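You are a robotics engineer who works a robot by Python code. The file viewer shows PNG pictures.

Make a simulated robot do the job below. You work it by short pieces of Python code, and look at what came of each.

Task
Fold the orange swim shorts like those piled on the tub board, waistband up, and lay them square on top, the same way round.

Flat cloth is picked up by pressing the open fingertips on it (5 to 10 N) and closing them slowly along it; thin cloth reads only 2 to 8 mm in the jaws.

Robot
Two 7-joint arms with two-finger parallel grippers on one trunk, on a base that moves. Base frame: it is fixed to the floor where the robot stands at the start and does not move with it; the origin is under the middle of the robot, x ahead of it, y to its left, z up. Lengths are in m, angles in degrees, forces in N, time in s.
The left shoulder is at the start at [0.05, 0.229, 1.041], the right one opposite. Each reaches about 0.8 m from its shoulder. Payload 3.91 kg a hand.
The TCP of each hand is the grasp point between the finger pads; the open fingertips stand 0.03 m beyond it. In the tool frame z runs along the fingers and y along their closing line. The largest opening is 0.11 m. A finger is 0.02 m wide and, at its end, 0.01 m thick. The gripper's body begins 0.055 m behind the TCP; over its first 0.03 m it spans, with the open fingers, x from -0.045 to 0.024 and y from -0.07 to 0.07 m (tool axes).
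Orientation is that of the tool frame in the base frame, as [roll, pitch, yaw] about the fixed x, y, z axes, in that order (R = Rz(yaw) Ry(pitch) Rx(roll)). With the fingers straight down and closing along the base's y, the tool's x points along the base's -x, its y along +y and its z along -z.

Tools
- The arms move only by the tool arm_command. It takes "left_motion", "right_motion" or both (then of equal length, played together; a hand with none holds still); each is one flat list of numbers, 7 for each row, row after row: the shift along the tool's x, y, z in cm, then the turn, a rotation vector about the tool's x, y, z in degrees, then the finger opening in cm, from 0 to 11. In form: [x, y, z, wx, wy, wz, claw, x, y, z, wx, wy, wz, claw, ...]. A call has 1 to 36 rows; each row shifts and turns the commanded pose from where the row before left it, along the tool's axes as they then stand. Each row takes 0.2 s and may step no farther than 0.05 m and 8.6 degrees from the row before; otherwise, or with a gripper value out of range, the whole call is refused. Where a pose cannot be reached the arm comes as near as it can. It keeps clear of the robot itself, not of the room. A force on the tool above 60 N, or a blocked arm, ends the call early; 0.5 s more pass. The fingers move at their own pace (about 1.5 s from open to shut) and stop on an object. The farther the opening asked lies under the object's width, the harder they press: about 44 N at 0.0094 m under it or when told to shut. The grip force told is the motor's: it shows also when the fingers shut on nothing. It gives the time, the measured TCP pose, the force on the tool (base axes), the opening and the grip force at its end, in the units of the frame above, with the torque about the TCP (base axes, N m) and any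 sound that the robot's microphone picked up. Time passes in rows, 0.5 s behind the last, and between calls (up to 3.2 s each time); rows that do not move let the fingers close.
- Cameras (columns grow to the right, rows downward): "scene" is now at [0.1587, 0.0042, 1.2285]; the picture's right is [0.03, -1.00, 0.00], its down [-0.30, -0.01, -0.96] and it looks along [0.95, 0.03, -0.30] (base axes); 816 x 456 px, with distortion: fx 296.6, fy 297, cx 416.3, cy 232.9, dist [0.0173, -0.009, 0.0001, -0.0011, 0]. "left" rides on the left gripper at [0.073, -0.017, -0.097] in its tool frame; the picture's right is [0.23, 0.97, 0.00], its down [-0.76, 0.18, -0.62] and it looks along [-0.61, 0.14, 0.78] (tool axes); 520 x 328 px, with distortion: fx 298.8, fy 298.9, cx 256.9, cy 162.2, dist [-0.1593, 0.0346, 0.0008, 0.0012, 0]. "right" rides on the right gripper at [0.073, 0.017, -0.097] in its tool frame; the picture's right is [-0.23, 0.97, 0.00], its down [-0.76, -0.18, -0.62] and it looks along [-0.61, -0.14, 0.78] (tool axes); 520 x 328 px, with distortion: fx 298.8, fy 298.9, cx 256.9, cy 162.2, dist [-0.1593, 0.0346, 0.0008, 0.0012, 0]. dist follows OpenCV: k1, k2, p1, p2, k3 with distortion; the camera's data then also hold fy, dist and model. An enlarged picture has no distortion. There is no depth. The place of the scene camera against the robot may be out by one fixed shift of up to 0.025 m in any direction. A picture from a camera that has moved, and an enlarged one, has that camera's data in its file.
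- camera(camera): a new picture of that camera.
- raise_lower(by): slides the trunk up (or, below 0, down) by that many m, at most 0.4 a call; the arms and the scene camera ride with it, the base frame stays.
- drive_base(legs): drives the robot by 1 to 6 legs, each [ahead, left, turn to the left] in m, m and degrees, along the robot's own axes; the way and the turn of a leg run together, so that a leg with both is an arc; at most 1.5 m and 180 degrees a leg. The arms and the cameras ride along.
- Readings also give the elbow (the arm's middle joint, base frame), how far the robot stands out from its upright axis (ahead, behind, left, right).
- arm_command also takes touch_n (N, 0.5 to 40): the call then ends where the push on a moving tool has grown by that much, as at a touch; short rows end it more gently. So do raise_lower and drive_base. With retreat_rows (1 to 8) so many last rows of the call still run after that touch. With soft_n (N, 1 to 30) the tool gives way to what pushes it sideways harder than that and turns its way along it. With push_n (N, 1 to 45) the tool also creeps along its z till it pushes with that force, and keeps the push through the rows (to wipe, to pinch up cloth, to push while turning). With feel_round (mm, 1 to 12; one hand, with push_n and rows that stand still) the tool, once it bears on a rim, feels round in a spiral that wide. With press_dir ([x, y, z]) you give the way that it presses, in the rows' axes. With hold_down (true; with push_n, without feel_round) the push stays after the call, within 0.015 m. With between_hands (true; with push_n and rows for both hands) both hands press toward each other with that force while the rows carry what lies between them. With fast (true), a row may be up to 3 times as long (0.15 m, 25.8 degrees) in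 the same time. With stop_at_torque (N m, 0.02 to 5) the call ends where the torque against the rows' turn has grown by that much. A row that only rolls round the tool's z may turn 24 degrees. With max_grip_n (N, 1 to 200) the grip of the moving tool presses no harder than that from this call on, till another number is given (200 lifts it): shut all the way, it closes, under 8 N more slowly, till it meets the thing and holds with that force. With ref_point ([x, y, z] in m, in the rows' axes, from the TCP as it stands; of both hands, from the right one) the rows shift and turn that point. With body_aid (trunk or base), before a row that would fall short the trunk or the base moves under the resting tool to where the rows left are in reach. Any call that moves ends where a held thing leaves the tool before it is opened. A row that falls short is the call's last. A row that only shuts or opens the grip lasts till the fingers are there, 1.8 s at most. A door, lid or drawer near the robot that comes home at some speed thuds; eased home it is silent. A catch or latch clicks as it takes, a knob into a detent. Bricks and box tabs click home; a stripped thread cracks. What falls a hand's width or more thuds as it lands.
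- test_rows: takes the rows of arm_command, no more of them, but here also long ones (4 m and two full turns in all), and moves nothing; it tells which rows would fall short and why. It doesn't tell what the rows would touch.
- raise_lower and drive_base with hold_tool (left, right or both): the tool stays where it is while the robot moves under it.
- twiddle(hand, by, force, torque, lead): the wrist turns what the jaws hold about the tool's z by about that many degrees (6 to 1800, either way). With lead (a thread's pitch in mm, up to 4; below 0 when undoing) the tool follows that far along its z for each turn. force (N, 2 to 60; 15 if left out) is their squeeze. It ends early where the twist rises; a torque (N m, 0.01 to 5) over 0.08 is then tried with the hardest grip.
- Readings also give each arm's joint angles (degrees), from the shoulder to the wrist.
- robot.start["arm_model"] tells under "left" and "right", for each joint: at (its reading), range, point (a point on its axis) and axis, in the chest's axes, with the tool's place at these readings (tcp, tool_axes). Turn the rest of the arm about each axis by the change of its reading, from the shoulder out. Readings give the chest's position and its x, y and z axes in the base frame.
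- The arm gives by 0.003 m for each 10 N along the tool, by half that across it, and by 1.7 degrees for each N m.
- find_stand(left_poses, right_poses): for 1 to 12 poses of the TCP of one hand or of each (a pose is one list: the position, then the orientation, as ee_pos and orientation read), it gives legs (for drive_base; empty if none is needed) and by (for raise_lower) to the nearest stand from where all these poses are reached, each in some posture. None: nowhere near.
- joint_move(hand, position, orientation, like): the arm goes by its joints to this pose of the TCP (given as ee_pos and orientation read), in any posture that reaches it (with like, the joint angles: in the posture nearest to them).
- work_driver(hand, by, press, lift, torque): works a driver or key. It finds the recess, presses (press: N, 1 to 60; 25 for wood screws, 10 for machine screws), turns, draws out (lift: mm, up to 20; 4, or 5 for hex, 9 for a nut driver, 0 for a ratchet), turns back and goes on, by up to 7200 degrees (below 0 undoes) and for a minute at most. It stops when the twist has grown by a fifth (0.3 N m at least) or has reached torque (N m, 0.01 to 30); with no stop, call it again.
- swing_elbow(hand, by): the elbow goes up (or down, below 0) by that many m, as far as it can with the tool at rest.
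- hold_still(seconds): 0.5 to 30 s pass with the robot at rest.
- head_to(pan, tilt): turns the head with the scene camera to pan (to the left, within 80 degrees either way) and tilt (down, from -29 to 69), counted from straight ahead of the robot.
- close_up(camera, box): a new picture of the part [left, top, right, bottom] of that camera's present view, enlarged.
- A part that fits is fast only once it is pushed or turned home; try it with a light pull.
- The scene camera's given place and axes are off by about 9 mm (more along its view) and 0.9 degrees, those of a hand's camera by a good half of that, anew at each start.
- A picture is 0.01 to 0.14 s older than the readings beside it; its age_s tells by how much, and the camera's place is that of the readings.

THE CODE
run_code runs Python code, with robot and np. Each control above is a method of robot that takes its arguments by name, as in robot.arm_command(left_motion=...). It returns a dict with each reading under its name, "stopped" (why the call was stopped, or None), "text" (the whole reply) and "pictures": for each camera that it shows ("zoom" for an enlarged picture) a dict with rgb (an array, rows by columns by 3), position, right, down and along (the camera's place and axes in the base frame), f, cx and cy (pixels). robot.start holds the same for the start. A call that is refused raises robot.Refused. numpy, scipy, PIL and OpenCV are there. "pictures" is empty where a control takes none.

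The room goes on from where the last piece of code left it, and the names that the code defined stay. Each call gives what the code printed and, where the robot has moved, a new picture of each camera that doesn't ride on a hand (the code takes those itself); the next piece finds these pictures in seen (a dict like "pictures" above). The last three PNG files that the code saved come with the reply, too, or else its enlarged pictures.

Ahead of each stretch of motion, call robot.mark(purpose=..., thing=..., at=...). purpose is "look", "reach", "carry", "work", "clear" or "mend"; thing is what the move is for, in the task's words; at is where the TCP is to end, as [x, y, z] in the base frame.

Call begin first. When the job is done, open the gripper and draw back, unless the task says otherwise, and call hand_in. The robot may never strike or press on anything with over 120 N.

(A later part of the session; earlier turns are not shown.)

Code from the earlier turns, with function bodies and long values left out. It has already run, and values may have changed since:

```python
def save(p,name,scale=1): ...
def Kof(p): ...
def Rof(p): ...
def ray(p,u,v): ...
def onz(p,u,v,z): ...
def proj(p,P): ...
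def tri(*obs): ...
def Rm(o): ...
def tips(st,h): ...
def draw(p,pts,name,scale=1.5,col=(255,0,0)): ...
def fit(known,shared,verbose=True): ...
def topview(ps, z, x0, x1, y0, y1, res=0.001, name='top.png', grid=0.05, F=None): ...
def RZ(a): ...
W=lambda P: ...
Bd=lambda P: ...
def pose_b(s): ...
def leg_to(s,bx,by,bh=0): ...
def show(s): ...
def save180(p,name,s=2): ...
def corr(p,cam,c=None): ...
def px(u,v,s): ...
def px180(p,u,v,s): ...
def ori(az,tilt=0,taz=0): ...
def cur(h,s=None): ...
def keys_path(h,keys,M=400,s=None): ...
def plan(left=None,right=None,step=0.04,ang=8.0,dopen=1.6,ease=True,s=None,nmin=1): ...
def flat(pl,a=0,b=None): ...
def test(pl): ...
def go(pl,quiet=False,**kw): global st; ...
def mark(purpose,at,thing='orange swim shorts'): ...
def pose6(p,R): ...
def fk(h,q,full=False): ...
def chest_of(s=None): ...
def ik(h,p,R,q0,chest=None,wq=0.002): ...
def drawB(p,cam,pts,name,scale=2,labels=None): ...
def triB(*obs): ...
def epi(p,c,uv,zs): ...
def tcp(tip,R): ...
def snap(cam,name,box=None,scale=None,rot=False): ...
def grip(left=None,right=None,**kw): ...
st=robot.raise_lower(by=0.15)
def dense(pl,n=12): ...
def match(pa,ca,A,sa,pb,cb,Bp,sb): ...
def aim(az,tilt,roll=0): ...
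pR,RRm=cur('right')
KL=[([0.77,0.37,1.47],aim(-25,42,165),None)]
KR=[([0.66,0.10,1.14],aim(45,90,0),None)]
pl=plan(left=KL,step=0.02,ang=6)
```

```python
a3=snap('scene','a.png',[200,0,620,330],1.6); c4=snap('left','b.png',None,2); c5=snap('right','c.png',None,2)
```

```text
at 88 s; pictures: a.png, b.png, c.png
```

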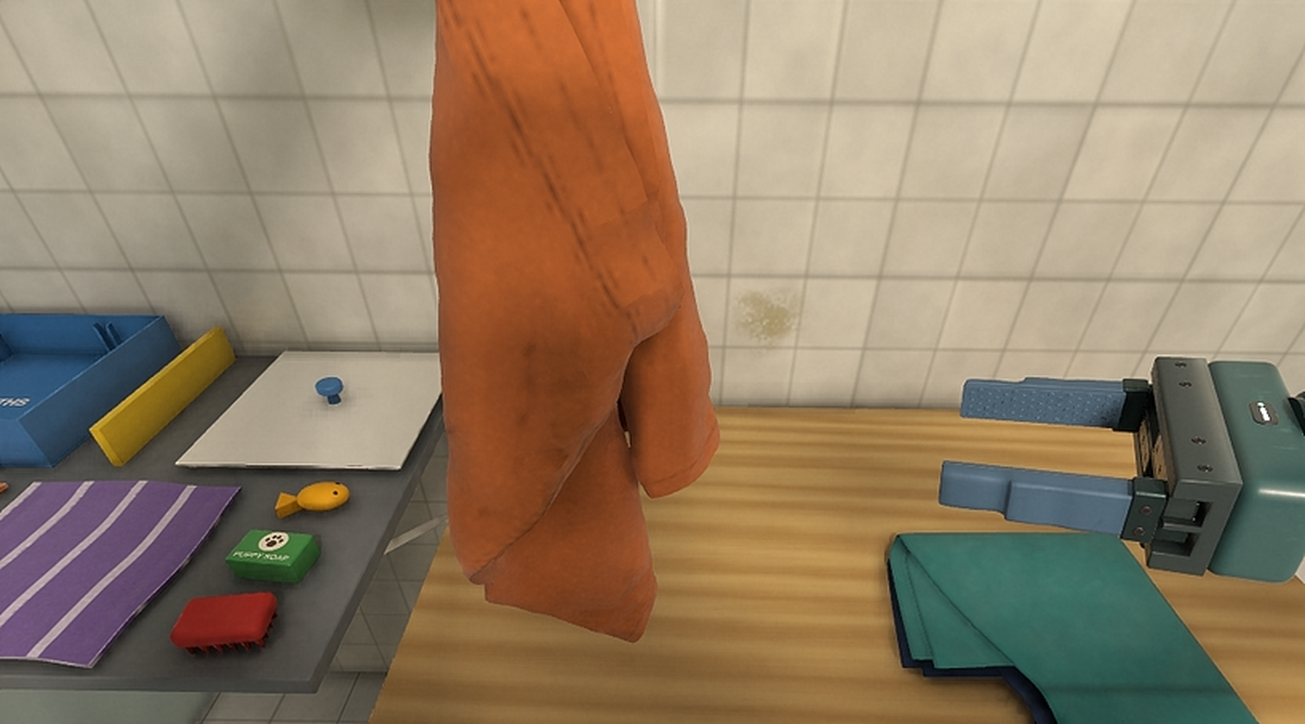

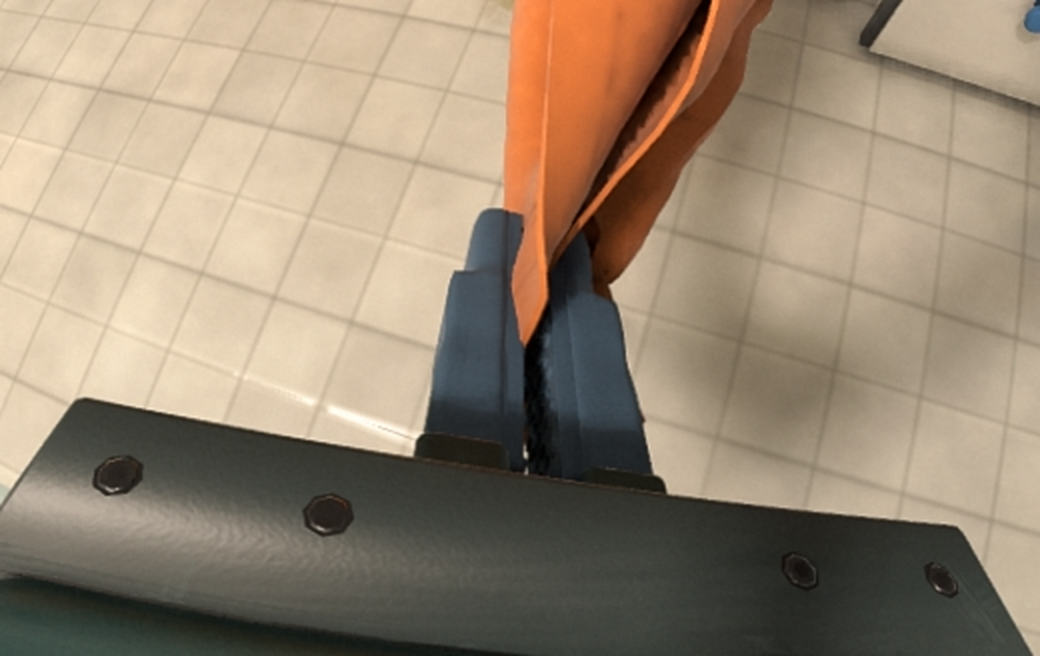

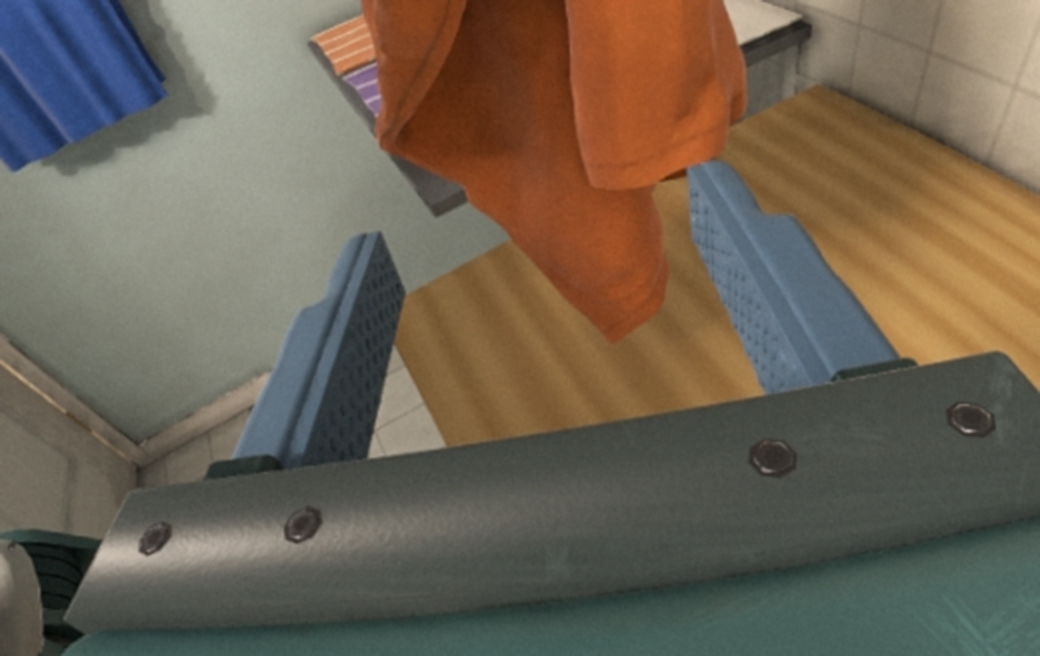

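```python
pL,RLm=cur('left')
for uv in ((682,295),(635,340),(600,80),(620,305)):
    o,wv=ray(corr(a3,'scene'),*px(*uv,1.6))
    print(uv,[(np.round(Bd(o+wv*d),3),round(float(np.linalg.norm(Bd(o+wv*d)-pL)),3)) for d in (0.33,0.37,0.41,0.45)])
print('seam low',triB(('scene',a3,px(475,582,1.6)),('right',c5,px(383,150,2))))
print('leg B',triB(('scene',a3,px(652,497,1.6)),('right',c5,px(597,187,2))))
print('leg A',triB(('scene',a3,px(637,642,1.6)),('right',c5,px(615,343,2))))
zs=[1.0,1.03,1.06,1.09,1.12]
drawB(c5,'right',epi(a3,'scene',px(590,440,1.6),zs),'c.png',2,zs)
for roll in (180,0):
  for q0 in (st['right_joint angles'],[100,40,-90,100,-120,60,150],[60,50,-50,100,-120,60,150],[60,50,-50,100,60,-60,-30],[120,40,-110,100,-130,60,0]):
    print(roll,ik('right',[0.73,0.27,1.16],aim(75,70,roll),q0))
```

```text
(682, 295) [(array([0.68 , 0.295, 1.207]), 0.288), (array([0.717, 0.295, 1.192]), 0.294), (array([0.754, 0.294, 1.177]), 0.304), (array([0.791, 0.294, 1.162]), 0.319)]
(635, 340) [(array([0.671, 0.317, 1.188]), 0.304), (array([0.707, 0.32 , 1.171]), 0.311), (array([0.743, 0.322, 1.153]), 0.322), (array([0.779, 0.325, 1.136]), 0.338)]
(600, 80) [(array([0.7  , 0.331, 1.291]), 0.197), (array([0.74 , 0.335, 1.286]), 0.19), (array([0.779, 0.339, 1.281]), 0.192), (array([0.819, 0.343, 1.276]), 0.202)]
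(620, 305) [(array([0.677, 0.325, 1.203]), 0.287), (array([0.714, 0.328, 1.187]), 0.292), (array([0.751, 0.331, 1.172]), 0.302), (array([0.787, 0.334, 1.156]), 0.317)]
seam low (array([0.657, 0.422, 1.034]), array([0.0026, 0.0026]))
leg B (array([0.76 , 0.313, 1.013]), array([0.0031, 0.0031]))
leg A (array([0.763, 0.33 , 0.836]), array([0.0016, 0.0016]))
180 (array([ 99.4,  43.8, -96.1, 103.2, -44.5,  24.7, 138.2]), 0.0, 0.0, array([ 0.51, -0.15,  1.23]))
180 (array([ 75.6,  40.8, -65.1, 103.3, -73.5,  40.6, 155.7]), 0.0, 0.0, array([ 0.52, -0.14,  1.14]))
180 (array([ 58.9,  30.5, -41.1, 103.3, -89.3,  57.9, 159.2]), 0.0, 0.0, array([ 0.52, -0.09,  1.06]))
180 (array([ 58.9,  30.5, -41.1, 103.2,  90.7, -57.9, -20.9]), 0.0, 0.0, array([ 0.52, -0.09,  1.06]))
180 (array([ 122.6,   36.7, -127. ,  103.2, -161. ,  -19.9,  -93.6]), 0.0, 0.0, array([ 0.5 , -0.12,  1.32]))
0 (array([ 124.6,   35.5, -129.8,  103.2, -154.2,  -20.7,   80.8]), 0.0, 0.0, array([ 0.5 , -0.12,  1.33]))
0 (array([ 122.6,   36.7, -127. ,  103.2, -161. ,  -19.9,   86.4]), 0.0, 0.0, array([ 0.5 , -0.12,  1.32]))
0 (array([ 122.6,   36.7, -127. ,  103.2, -161. ,  -19.9,   86.4]), 0.0, 0.0, array([ 0.5 , -0.12,  1.32]))
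0 (array([ 113. ,   41.1, -113.8,  103.2,  -12.9,   19.4,  -67. ]), 0.0, 0.0, array([ 0.51, -0.14,  1.28]))
0 (array([ 80.2,  42.2, -71.1, 103.2, -69.2,  37. , -26.2]), 0.0, 0.0, array([ 0.52, -0.14,  1.16]))
at 88 s; pictures: c.png
```

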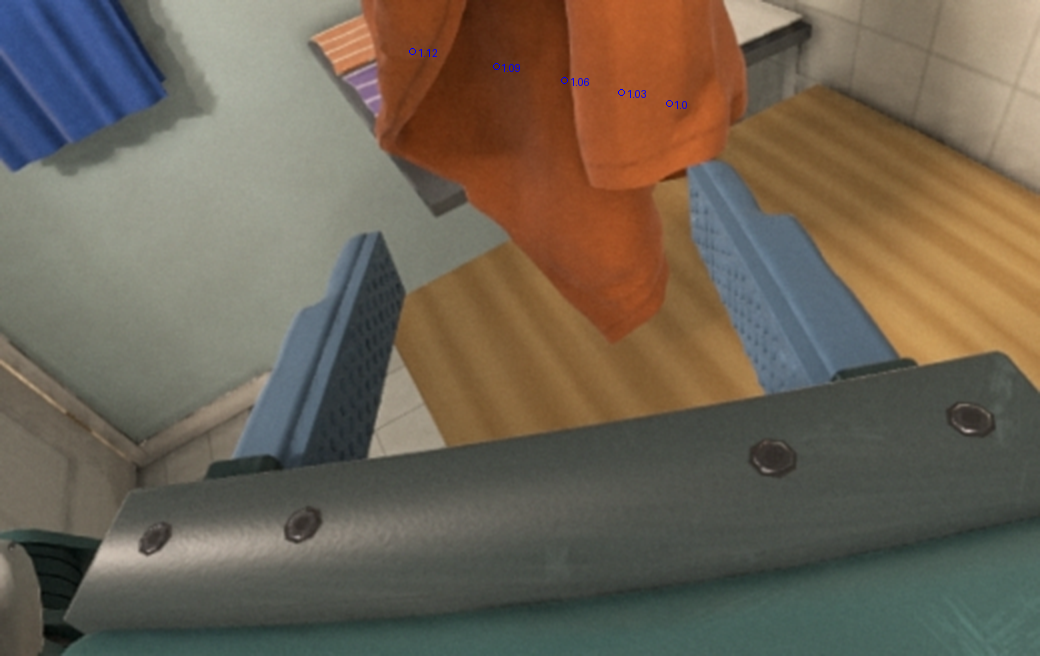

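```python
RR=aim(85,65,180); pre=np.array([0.712,0.185,1.24])
q=ik('right',pre,RR,[95,45,-90,105,-50,30,140]); print(q)
q0=np.array(st['right_joint angles']); c=chest_of()
path=[fk('right',q0+(q[0]-q0)*t)[0]+[c[0],c[1],c[3]] for t in np.linspace(0,1,7)]; print(np.round(path,3))
if max(p[1] for p in path)<0.22:
    mark('reach',[0.72,0.295,1.19]); p6=pose6(pre,RR)
    st=robot.joint_move(hand='right',position=p6[:3],orientation=p6[3:],like=[float(v) for v in q[0]]); show(st)
    a3=snap('scene','a.png',[330,20,560,200],1.6); c5=snap('right','c.png',None,2.4,rot=True)
```

```text
(array([100.9,  51.3, -81.5,  95.3, -37.6,  56.3, 132.9]), 0.0, 0.0, array([ 0.48, -0.18,  1.23]))
[[0.644 0.129 1.148]
 [0.712 0.112 1.178]
 [0.76  0.098 1.192]
 [0.784 0.098 1.194]
 [0.782 0.119 1.192]
 [0.756 0.154 1.203]
 [0.713 0.186 1.24 ]]
left p [0.769 0.371 1.47 ] z [ 0.61 -0.28 -0.74] y [ 0.23  0.96 -0.17] F [0.3, 0.4, -2.1] open 0.004 grip 6.4 q [136.4, 15.9, -85.9, 49.6, -75.3, 89.8, -148.9] elb [0.49 0.57 1.41]
right p [0.712 0.185 1.24 ] z [ 0.08  0.9  -0.42] y [-1.    0.09  0.  ] F [-0.2, -1.6, 0.0] open 0.0745 grip 0.0 q [112.9, 51.1, -98.0, 95.2, -25.8, 51.8, 124.7] elb [ 0.47 -0.18  1.27]
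t 92.1 base [ 0.228  0.281 -0.2  ] chest z 1.1912 stopped None
at 94 s; pictures: scene, a.png, c.png
```

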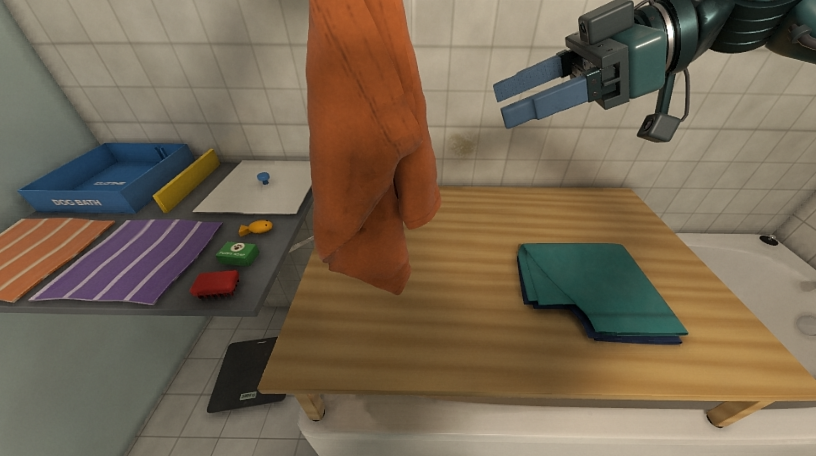

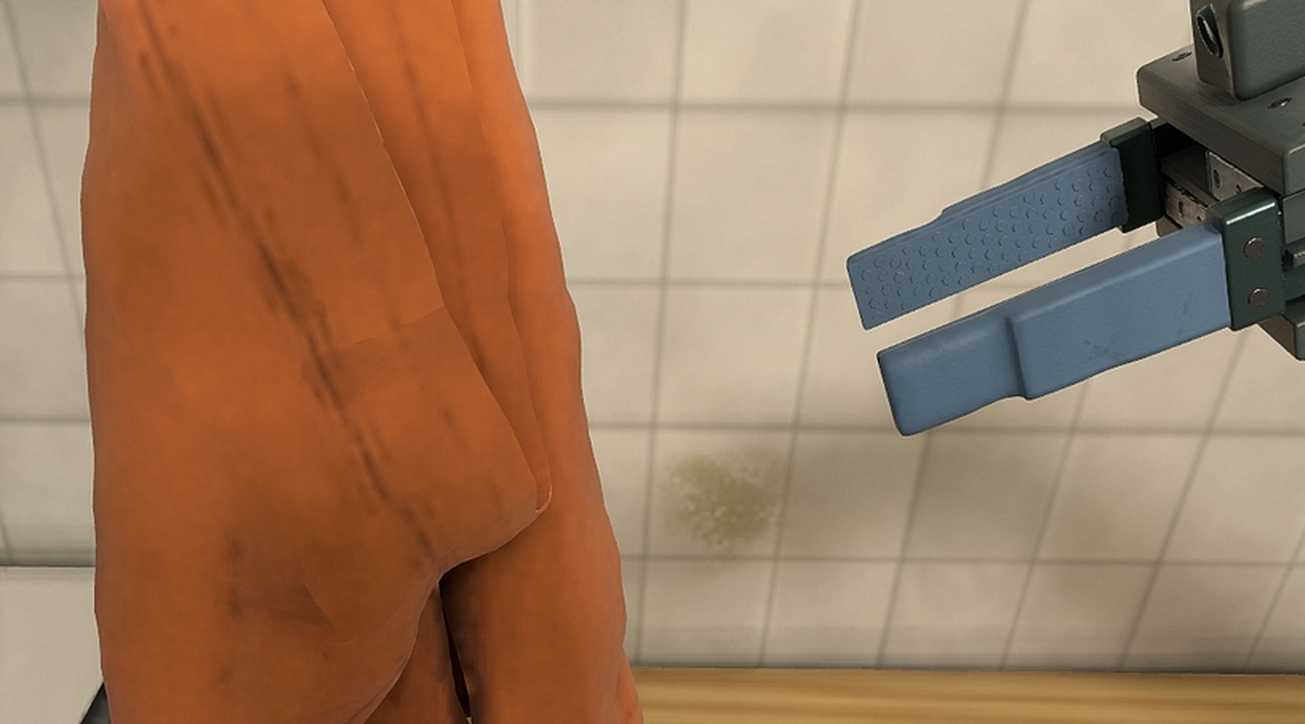

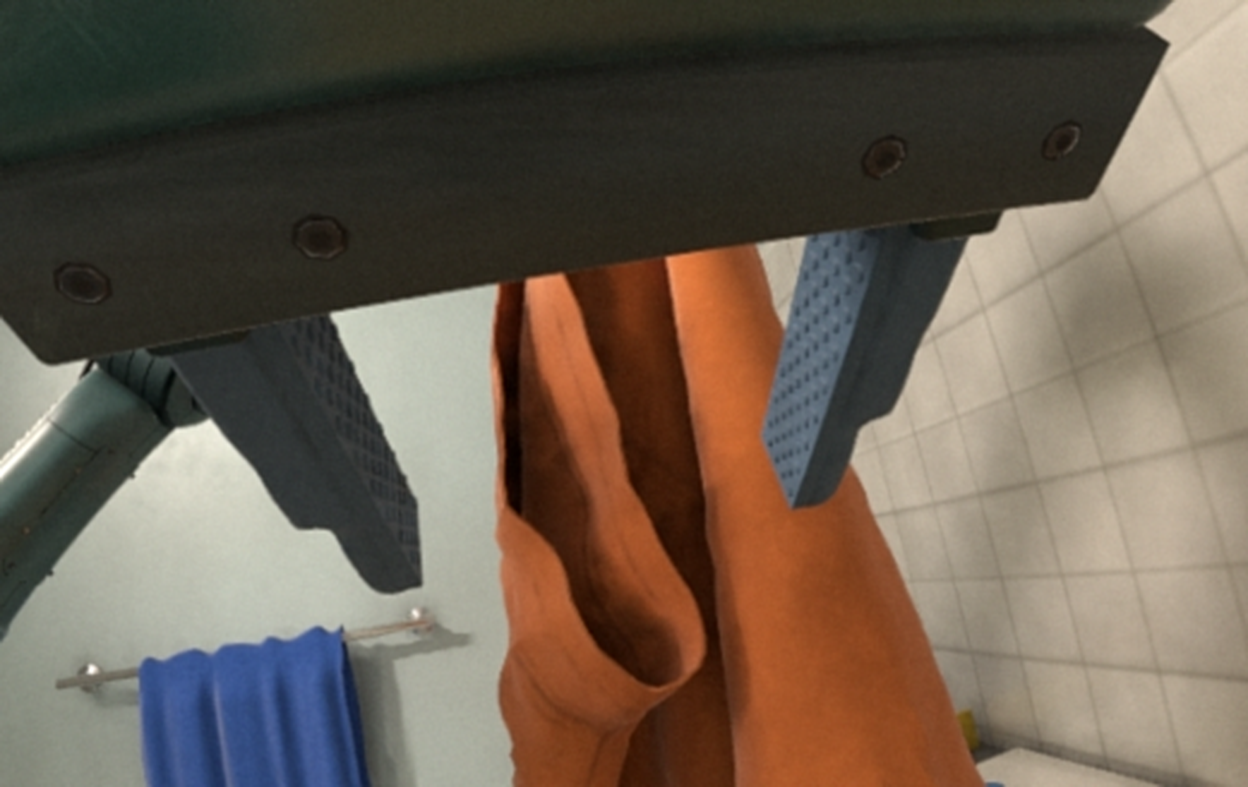

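```python
pR,RRm=cur('right')
def match2(pa,ca,A,sa,pb,cb,Bp,sb,rot=True):
    h,w_=pb['rgb'].shape[:2]
    B2=[(w_*sb-u_,h*sb-v_) for u_,v_ in Bp] if rot else Bp
    return match(pa,ca,A,sa,pb,cb,B2,sb)
F=match2(a3,'scene',[(385,150),(443,308),(490,400),(525,465),(537,510)],1.6,c5,'right',[(498,285),(492,360),(503,505),(555,550),(570,610),(600,650),(650,686),(665,688)],2.4)
Bk=match2(a3,'scene',[(480,100),(508,290),(540,420),(550,495)],1.6,c5,'right',[(565,275),(600,380),(620,430),(630,480),(665,550),(700,615),(704,655),(690,678)],2.4)
Lg=match2(a3,'scene',[(530,130),(580,350),(600,470),(622,600)],1.6,c5,'right',[(690,260),(720,450),(750,600),(780,780)],2.4)
for X in (F,Bk,Lg): print(np.round((X-pR)@RRm,3))
print('seam',(triB(('scene',a3,px(443,575,1.6)),('right',c5,px180(c5,625,735,2.4)))[0]-pR)@RRm)
```

```text
(385, 150) [750. 355.] [0.701 0.339 1.274] 0.0002
(443, 308) [728. 267.] [0.703 0.327 1.238] 0.0001
(490, 400) [683. 197.] [0.713 0.316 1.211] 0.0
(525, 465) [648. 137.] [0.72  0.307 1.19 ] 0.0001
(537, 510) [598. 101.] [0.732 0.303 1.173] 0.0026
(480, 100) [645. 399.] [0.741 0.318 1.279] 0.0003
(508, 290) [600. 272.] [0.746 0.312 1.23 ] 0.0003
(540, 420) [547. 162.] [0.754 0.303 1.19 ] 0.0002
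(550, 495) [558. 109.] [0.744 0.299 1.173] 0.0029
(530, 130) [536. 385.] [0.777 0.306 1.265] 0.0006
(580, 350) [506. 225.] [0.768 0.29  1.207] 0.0004
(600, 470) [483.  97.] [0.764 0.283 1.169] 0.0004
(622, 600) [468.   7.] [0.756 0.275 1.136] 0.0088
[[-0.095  0.024  0.124]
 [-0.057  0.021  0.129]
 [-0.028  0.01   0.131]
 [-0.005  0.003  0.132]
 [ 0.011 -0.01   0.137]]
[[-0.092 -0.017  0.106]
 [-0.046 -0.023  0.121]
 [-0.006 -0.031  0.13 ]
 [ 0.012 -0.022  0.134]]
[[-0.076 -0.054  0.104]
 [-0.016 -0.047  0.113]
 [ 0.021 -0.043  0.122]
 [ 0.055 -0.036  0.129]]
seam [ 0.0166 -0.0001  0.1713]
at 94 s; pictures: none, as the robot has not moved
```

```python
T=lambda v: pR+RRm@np.array(v)
mark('reach',T([-0.008,-0.005,0.138]))
pl=plan(right=[(T([0.016,-0.005,0.075]),None,6.0),(T([0.014,-0.005,0.122]),None,6.0),(T([-0.008,-0.005,0.138]),None,6.0)],step=0.022); go(pl)
a4=snap('scene','a.png',[330,20,560,200],1.6); c6=snap('right','c.png',None,2.4,rot=True)
```

```text
left p [0.77 0.37 1.47] z [ 0.61 -0.28 -0.74] y [ 0.23  0.96 -0.17] F [0.7, 0.3, -2.3] open 0.004 grip 5.9 q [136.4, 15.9, -85.9, 49.6, -75.3, 89.8, -148.9] elb [0.49 0.57 1.41]
right p [0.729 0.313 1.189] z [ 0.08  0.9  -0.42] y [-1.    0.09  0.  ] F [-0.3, -1.8, 0.5] open 0.0603 grip 0.1 q [107.9, 32.7, -100.7, 91.9, -29.2, 35.4, 127.6] elb [ 0.54 -0.1   1.27]
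t 95.9 base [ 0.228  0.281 -0.2  ] chest z 1.1912 stopped None
["right joints allow a turn about the tool's z of: [100.0, -320.0]"]
at 97 s; pictures: scene, a.png, c.png
```

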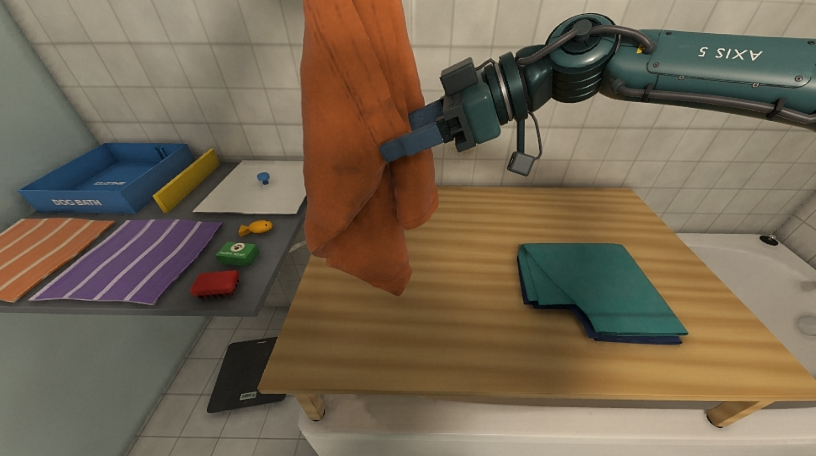

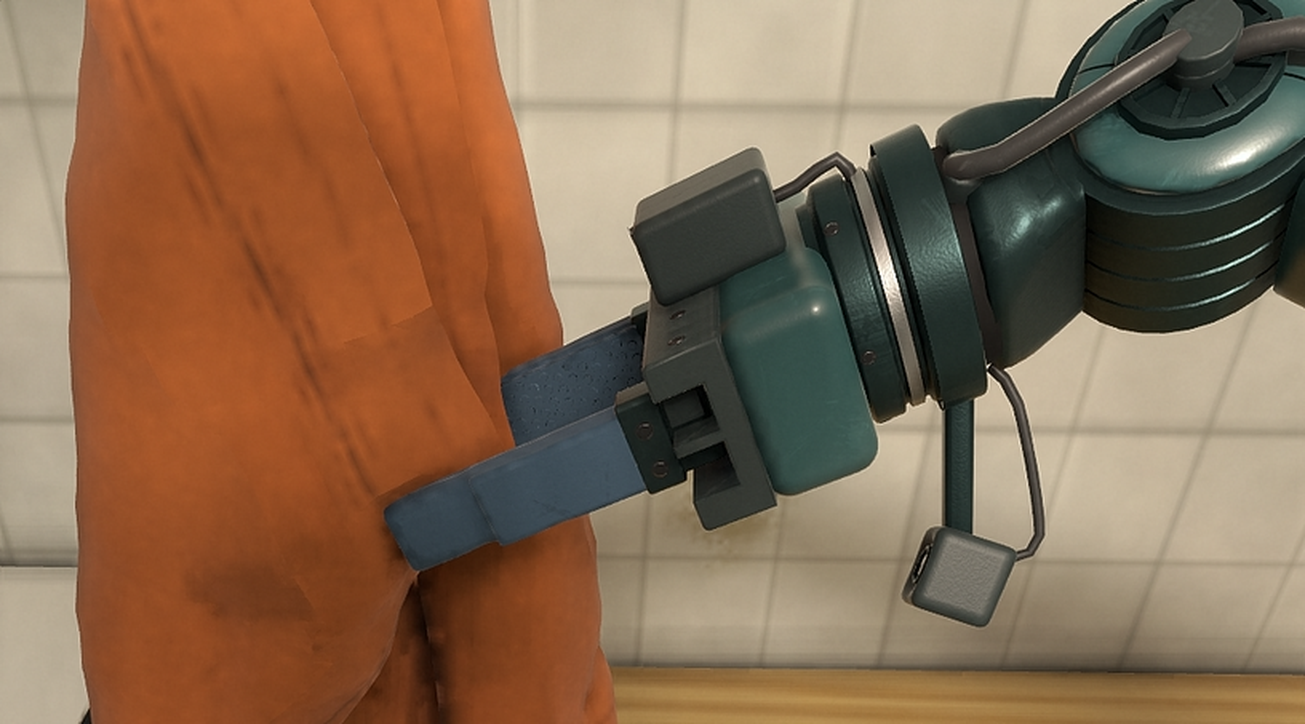

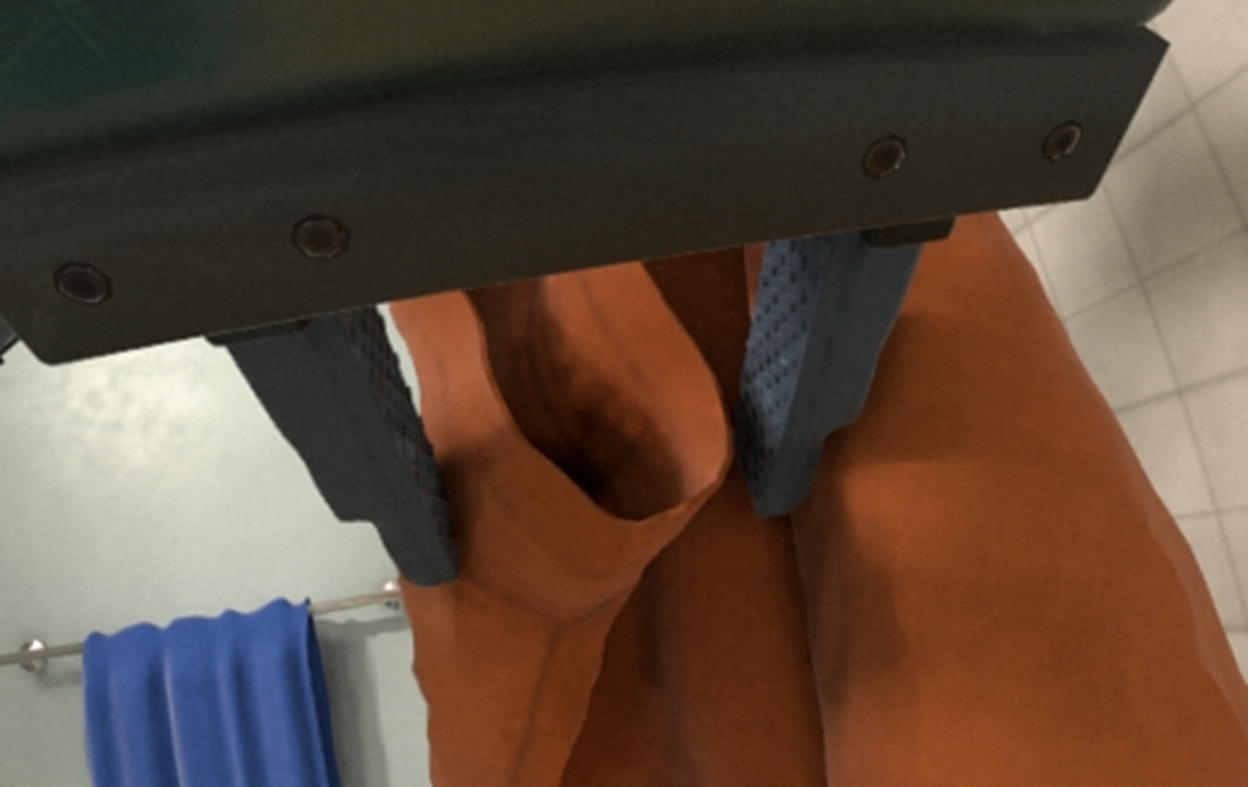

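```python
mark('work',cur('right')[0]); grip(right=[0])
c6=snap('right','c.png',None,2,rot=True)
KL=[([0.79,0.43,1.42],aim(-12,42,125),None),([0.80,0.475,1.33],aim(0,45,90),None)]
KR=[([0.76,0.24,1.26],aim(40,55,135),None),([0.80,0.185,1.33],aim(0,45,90),None)]
pl=plan(left=KL,right=KR,step=0.025,ang=6.5); test(pl)
def gap(KL,KR):
    t=np.linspace(0,len(KL),9); a,b=keys_path('left',KL)(t),keys_path('right',KR)(t)
    return np.round(np.linalg.norm((a[0]+0.015*a[1].as_matrix()[:,:,2])-(b[0]+0.015*b[1].as_matrix()[:,:,2]),axis=1),3)
print(gap(KL,KR))
if st['right_opening']>0.002:
    mark('work',KR[-1][0]); go(pl)
```

```text
left p [0.77  0.371 1.47 ] z [ 0.61 -0.28 -0.74] y [ 0.23  0.96 -0.17] F [0.6, 0.4, -1.9] open 0.004 grip 6.0 q [136.4, 15.9, -85.9, 49.6, -75.3, 89.8, -148.9] elb [0.49 0.57 1.41]
right p [0.728 0.313 1.188] z [ 0.08  0.9  -0.42] y [-1.    0.09  0.  ] F [-0.5, -1.4, -0.2] open 0.0032 grip 43.9 q [107.8, 32.8, -100.8, 92.1, -29.2, 35.2, 127.7] elb [ 0.54 -0.1   1.27]
t 99.7 base [ 0.228  0.281 -0.2  ] chest z 1.1912 stopped None
["right joints allow a turn about the tool's z of: [100.0, -320.0]"]
16 rows: every row is in reach
[0.284 0.267 0.253 0.244 0.241 0.245 0.254 0.269 0.29 ]
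left p [0.8   0.475 1.33 ] z [ 0.7  -0.   -0.71] y [-0.71  0.   -0.7 ] F [0.2, -0.3, -0.4] open 0.004 grip 6.2 q [133.6, 37.1, -102.7, 85.1, -89.8, 76.5, -41.9] elb [0.47 0.68 1.37]
right p [0.801 0.185 1.331] z [ 0.71 -0.   -0.71] y [-0.71 -0.   -0.71] F [0.5, -0.1, -0.7] open 0.0032 grip 43.6 q [147.8, 15.9, -126.1, 79.3, -69.6, 61.4, 144.0] elb [ 0.45 -0.02  1.44]
t 104.4 base [ 0.228  0.281 -0.2  ] chest z 1.1911 stopped None
["left joints allow a turn about the tool's z of: [130.0, -210.0]", "right joints allow a turn about the tool's z of: [30.0, -310.0]"]
at 105 s; pictures: scene, c.png
```

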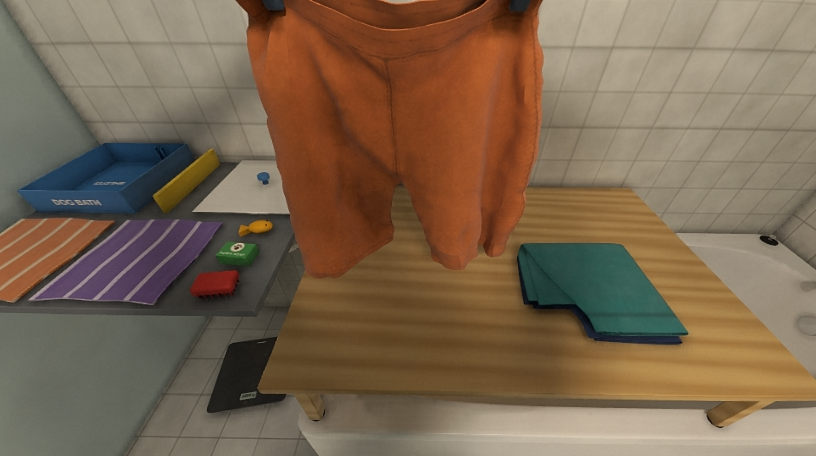

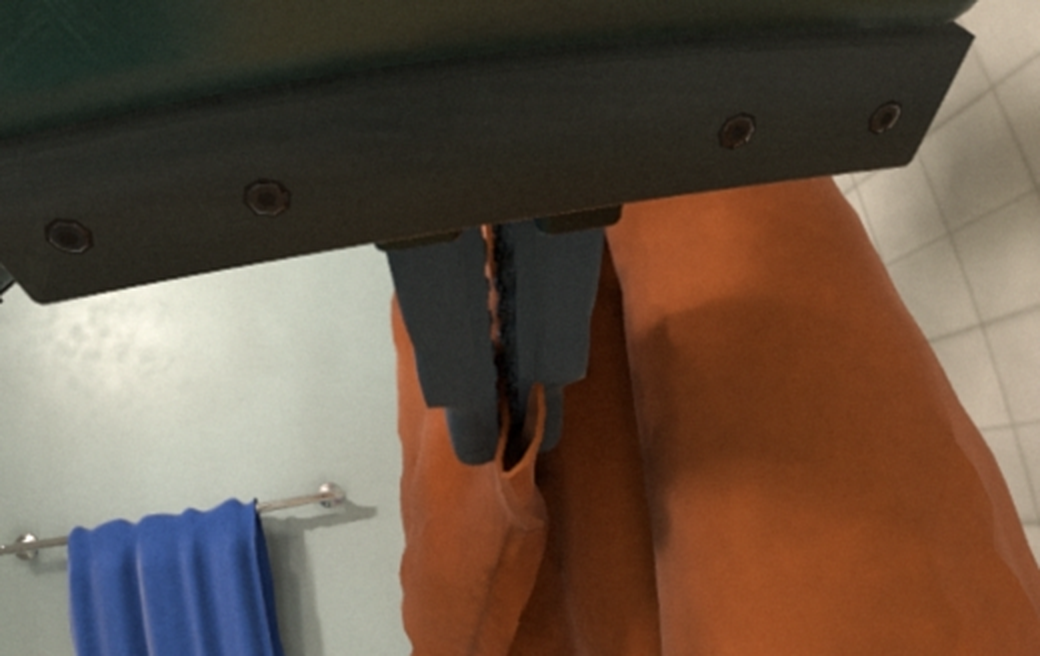

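```python
mark('work',[0.83,0.172,1.31])
go(plan(left=[([0.83,0.487,1.31],aim(0,50,90),None)],right=[([0.83,0.173,1.31],aim(0,50,90),None)],step=0.012))
a4=snap('scene','a.png',[190,0,640,300],1.6); c6=snap('right','c.png',None,2); c7=snap('left','b.png',None,2)
```

```text
left p [0.83  0.486 1.31 ] z [ 0.77  0.   -0.64] y [-0.64  0.   -0.77] F [-0.2, -1.6, -0.7] open 0.004 grip 6.9 q [131.2, 38.6, -105.8, 86.3, -96.2, 68.5, -40.1] elb [0.47 0.69 1.36]
right p [0.83  0.174 1.309] z [ 0.77  0.01 -0.64] y [-0.64 -0.   -0.77] F [1.1, 1.9, -0.7] open 0.0032 grip 44.0 q [143.6, 18.2, -126.3, 81.5, -79.7, 55.6, 148.8] elb [ 0.46 -0.03  1.42]
t 106.4 base [ 0.228  0.281 -0.2  ] chest z 1.1915 stopped None
["left joints allow a turn about the tool's z of: [130.0, -210.0]", "right joints allow a turn about the tool's z of: [30.0, -320.0]"]
at 109 s; pictures: scene, a.png, c.png, b.png
```

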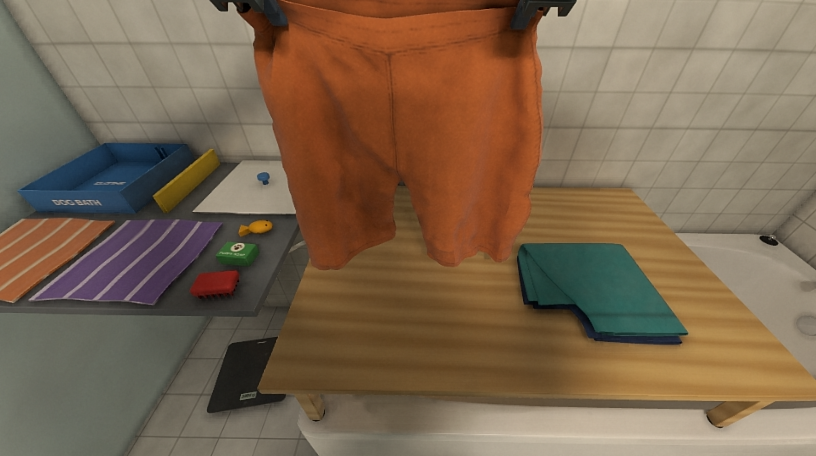

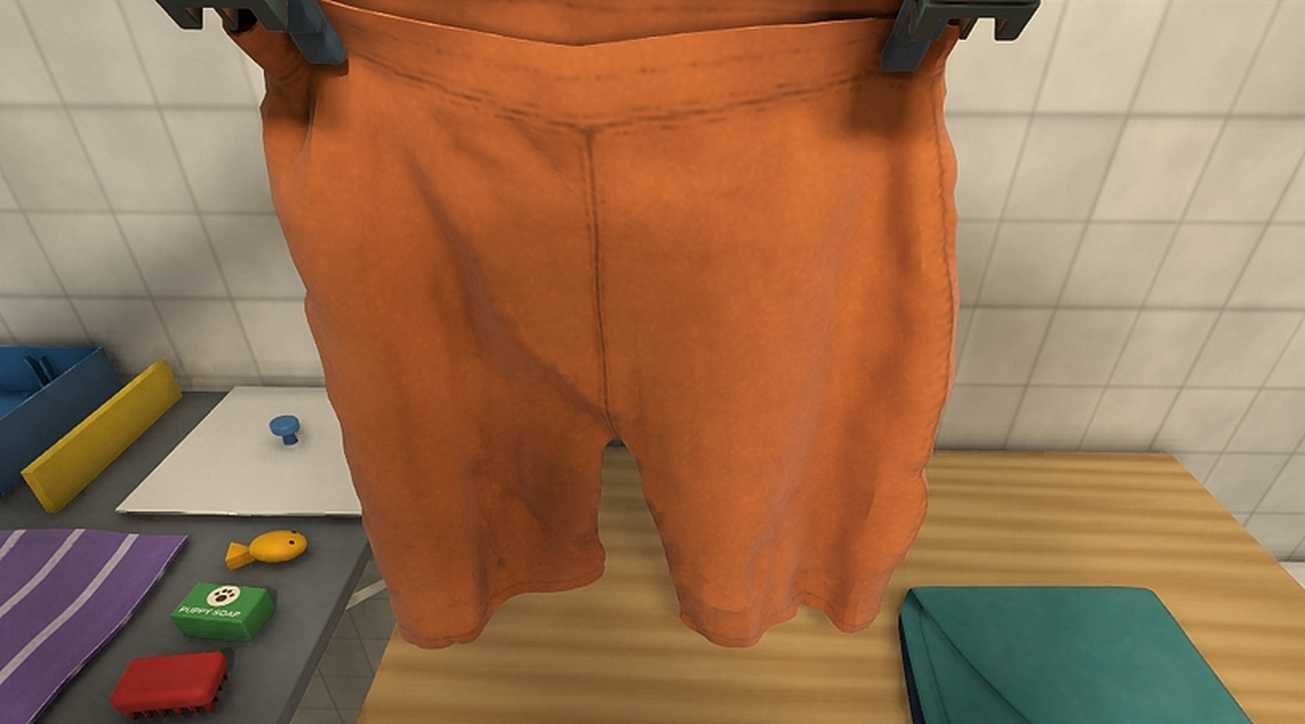

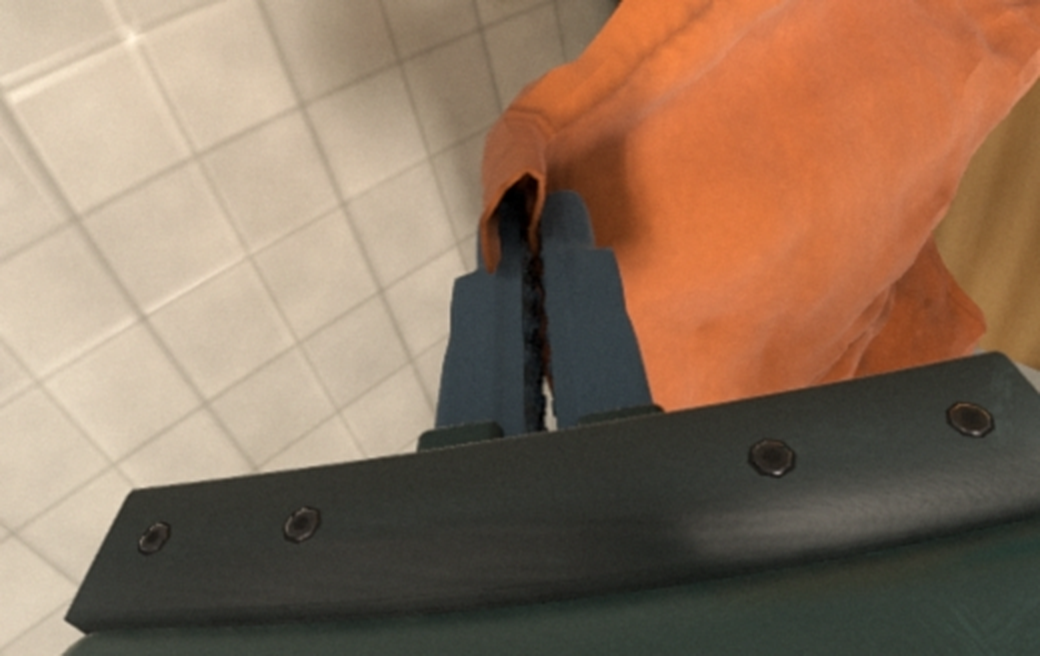

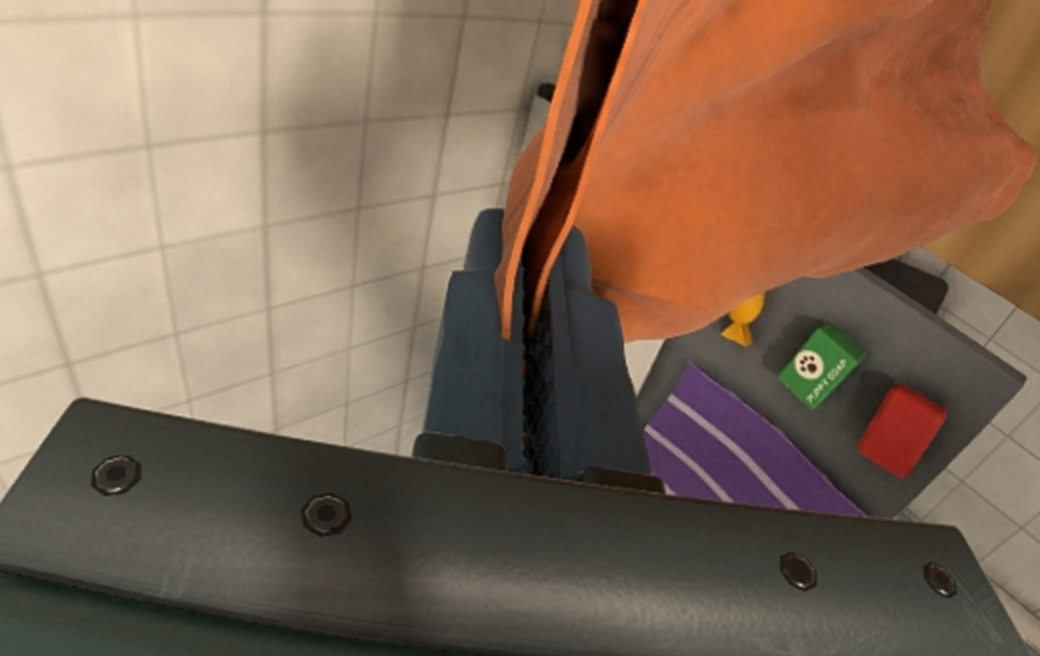

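```python
YL,YR=0.452,0.142
def both(pts,roll=(90,90),yl=None,yr=None):
    yl=YL if yl is None else yl; yr=YR if yr is None else yr
    return dict(left=[([x,yl,z],aim(0,t,roll[0]),None) for x,z,t in pts],right=[([x,yr,z],aim(0,t,roll[1]),None) for x,z,t in pts])
K=both([(0.96,1.30,68),(1.045,1.245,78),(0.985,1.185,70),(0.87,1.06,58),(0.79,0.98,52)])
pl=plan(**K,step=0.04,ang=7); test(pl)
for k in K['right']: print(ik('right',k[0],k[1],st['right_joint angles']))
```

```text
17 rows: every row is in reach
(array([ 129.8,   12.8, -132.8,   61.5,  -98. ,   35.4,  153.8]), 0.0, 0.0, array([ 0.52, -0.  ,  1.38]))
(array([ 111.2,    2.2, -137.4,   33.3, -106.5,   21.1,  159.2]), 0.0, 0.0, array([0.57, 0.05, 1.29]))
(array([ 110.4,   18.1, -117.7,   63.5, -132. ,   38.5,  169. ]), 0.0, 0.0, array([ 0.56, -0.03,  1.29]))
(array([  90.9,   34.4,  -96.7,   95. , -146.7,   61.7,  169. ]), 0.0, 0.0, array([ 0.54, -0.11,  1.19]))
(array([  72.1,   39.7,  -86.1,  109.3, -156.2,   72.2,  169. ]), 0.0, 0.0, array([ 0.52, -0.13,  1.12]))
at 111 s; pictures: scene
```

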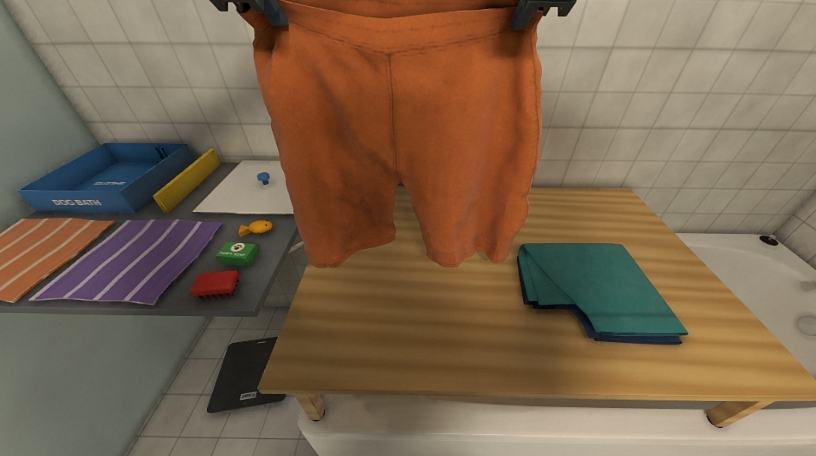

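```python
mark('work',K['right'][-1][0]); go(pl)
a4=snap('scene','a.png',[250,130,600,330],1.6)
```

```text
left p [0.79  0.452 0.98 ] z [ 0.79  0.   -0.61] y [-0.61 -0.   -0.79] F [-0.1, -0.3, 0.2] open 0.0038 grip 5.9 q [98.9, 41.4, -119.0, 111.0, -150.9, 59.1, 7.8] elb [0.52 0.7  1.22]
right p [0.79  0.14  0.981] z [ 0.79 -0.   -0.61] y [-0.61 -0.   -0.79] F [0.7, 0.6, 0.3] open 0.0029 grip 44.0 q [74.5, 39.7, -88.9, 109.2, -155.8, 71.7, 170.7] elb [ 0.52 -0.13  1.12]
t 114.8 base [ 0.228  0.281 -0.2  ] chest z 1.191 stopped None
["left joints allow a turn about the tool's z of: [200.0, -210.0]", "right joints allow a turn about the tool's z of: [20.0, -360.0]"]
at 115 s; pictures: scene, a.png
```

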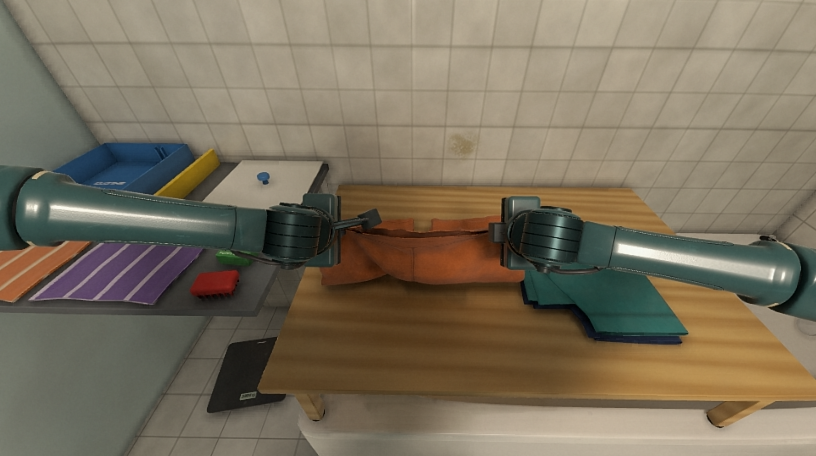

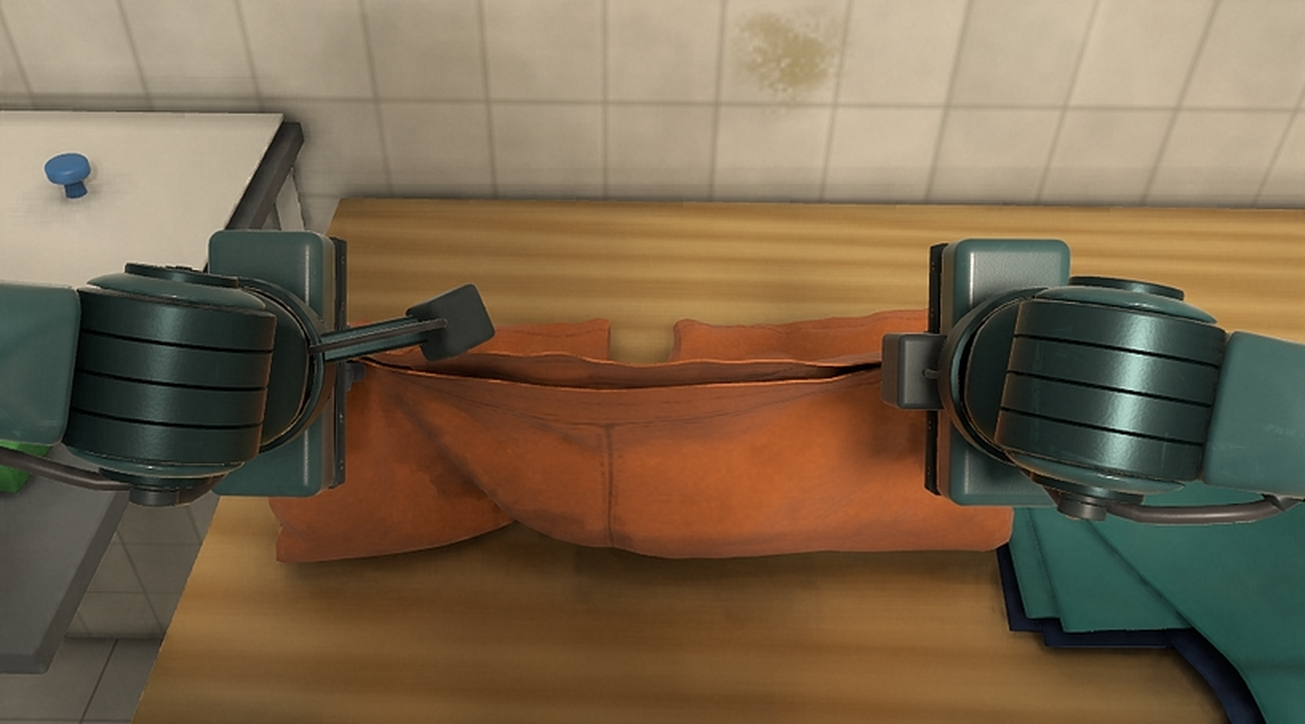

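```python
qL=st['left_joint angles']; qR=st['right_joint angles']
for ch in ((0.12,0.34,0,1.19),(0.08,0.34,0,1.19),(0.08,0.34,0,1.04),(0.228,0.28,0,1.19)):
    print(ch)
    q=qR
    for p,R in (([0.70,0.142,0.88],aim(0,50,85)),([0.58,0.142,0.79],aim(0,50,80)),([0.59,0.2,0.90],aim(0,45,45)),([0.59,0.31,0.95],aim(5,45,0)),([0.585,0.43,0.90],aim(10,48,-45)),([0.58,0.48,0.80],aim(10,50,-80))):
        r=ik('right',p,R,q,ch); q=r[0]; print('  R',r)
    print('  L',ik('left',[0.58,0.452,0.79],aim(0,50,90),qL,ch))
```

```text
(0.12, 0.34, 0, 1.19)
  R (array([  69.8,   43.7,  -97.2,   98.1, -161. ,   54.2,  169. ]), 0.0016, 0.6, array([ 0.39, -0.09,  1.11]))
  R (array([  65.2,   47.6, -104.1,  108.1, -161. ,   58.2,  169. ]), 0.0319, 11.6, array([ 0.37, -0.1 ,  1.09]))
  R (array([  79.5,   41.1, -110.5,  120.5, -159.2,   73. ,  145. ]), 0.0, 0.0, array([ 0.41, -0.08,  1.14]))
  R (array([  94.2,   19.9, -115. ,  115.8, -144.1,   75. ,  107.6]), 0.0, 0.0, array([0.47, 0.02, 1.2 ]))
  R (array([  94.6,   -6.7, -125.2,   96.7, -142.5,   68. ,   74.3]), 0.0, 0.0, array([0.48, 0.16, 1.2 ]))
  R (array([  79.1,  -20. , -134.6,   74.1, -148.5,   63.4,   43.6]), 0.0, 0.0, array([0.45, 0.23, 1.12]))
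  L (array([  87.7,   10.6, -144. ,  104.6, -161. ,   68.7,   48. ]), 0.0113, 3.7, array([0.48, 0.61, 1.16]))
(0.08, 0.34, 0, 1.19)
  R (array([  68.2,   39.5,  -93. ,   88.4, -158.7,   50.2,  163.4]), 0.0, 0.0, array([ 0.36, -0.07,  1.1 ]))
  R (array([  66.4,   44.2, -104.7,  100.7, -161. ,   54.1,  169. ]), 0.0249, 9.5, array([ 0.34, -0.09,  1.09]))
  R (array([  82.4,   38.6, -111.4,  112.6, -155.3,   67. ,  142.8]), 0.0, 0.0, array([ 0.38, -0.07,  1.15]))
  R (array([  96.4,   18.7, -117.1,  108.1, -141.3,   67.7,  104.5]), 0.0, 0.0, array([0.43, 0.03, 1.21]))
  R (array([  95.8,   -7.3, -127.3,   89.4, -140. ,   60.7,   71.1]), 0.0, 0.0, array([0.44, 0.17, 1.21]))
  R (array([  78.7,  -20. , -135.1,   66.2, -146.4,   56.7,   39.3]), 0.0, 0.0, array([0.41, 0.23, 1.12]))
  L (array([  88.1,   11. , -144. ,   97.7, -161. ,   61.5,   45.7]), 0.0076, 2.7, array([0.44, 0.62, 1.16]))
(0.08, 0.34, 0, 1.04)
  R (array([  81.5,   44.2,  -85.5,   98.8, -140.5,   63.2,  150.7]), 0.0, 0.0, array([ 0.36, -0.09,  1.01]))
  R (array([  73.2,   53.8,  -97. ,  121.8, -161. ,   67.6,  166.9]), 0.0, 0.0, array([ 0.32, -0.13,  0.98]))
  R (array([  93.3,   43.4,  -94.9,  120.5, -134. ,   78.4,  128.2]), 0.0, 0.0, array([ 0.37, -0.09,  1.05]))
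  R (array([ 104.7,   24.2,  -97.5,  111. , -123.2,   78.9,   87.3]), 0.0, 0.0, array([0.41, 0.  , 1.11]))
  R (array([ 105.8,    1.9, -108. ,   97.6, -126.7,   70.8,   53.4]), 0.0, 0.0, array([0.43, 0.12, 1.12]))
  R (array([  99.9,  -13.5, -122.2,   85.4, -133.1,   63.7,   32.2]), 0.0, 0.0, array([0.42, 0.2 , 1.08]))
  L (array([  92.5,   32.6, -118.5,  117.6, -154.9,   72.1,   17.9]), 0.0, 0.0, array([0.4 , 0.72, 1.04]))
(0.228, 0.28, 0, 1.19)
  R (array([  62.4,   43.1,  -90.3,  117.4, -161. ,   74.4,  169. ]), 0.0183, 6.2, array([ 0.49, -0.15,  1.08]))
  R (array([  57.1,   43.7,  -98.3,  123.1, -161. ,   77.6,  169. ]), 0.0545, 17.6, array([ 0.48, -0.15,  1.06]))
  R (array([  79.1,   25.7, -118.2,  133.2, -161. ,   95. ,  163.5]), 0.0, 0.0, array([ 0.56, -0.07,  1.13]))
  R (array([  92.5,    3.1, -113.9,  123.8, -140.6,   92.8,  123.9]), 0.0, 0.0, array([0.59, 0.05, 1.2 ]))
  R (array([  89.6,  -20. , -120.5,   99.5, -140.1,   84.3,   80.6]), 0.0, 0.0, array([0.56, 0.17, 1.18]))
  R (array([  62.9,  -20. , -119.2,   79.7, -161. ,   82.2,   33.3]), 0.0158, 2.4, array([0.53, 0.17, 1.05]))
  L (array([  84.7,   15.6, -144. ,  122.9, -161. ,   86.8,   50.9]), 0.0383, 10.0, array([0.58, 0.58, 1.15]))
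at 115 s; pictures: none, as the robot has not moved
```

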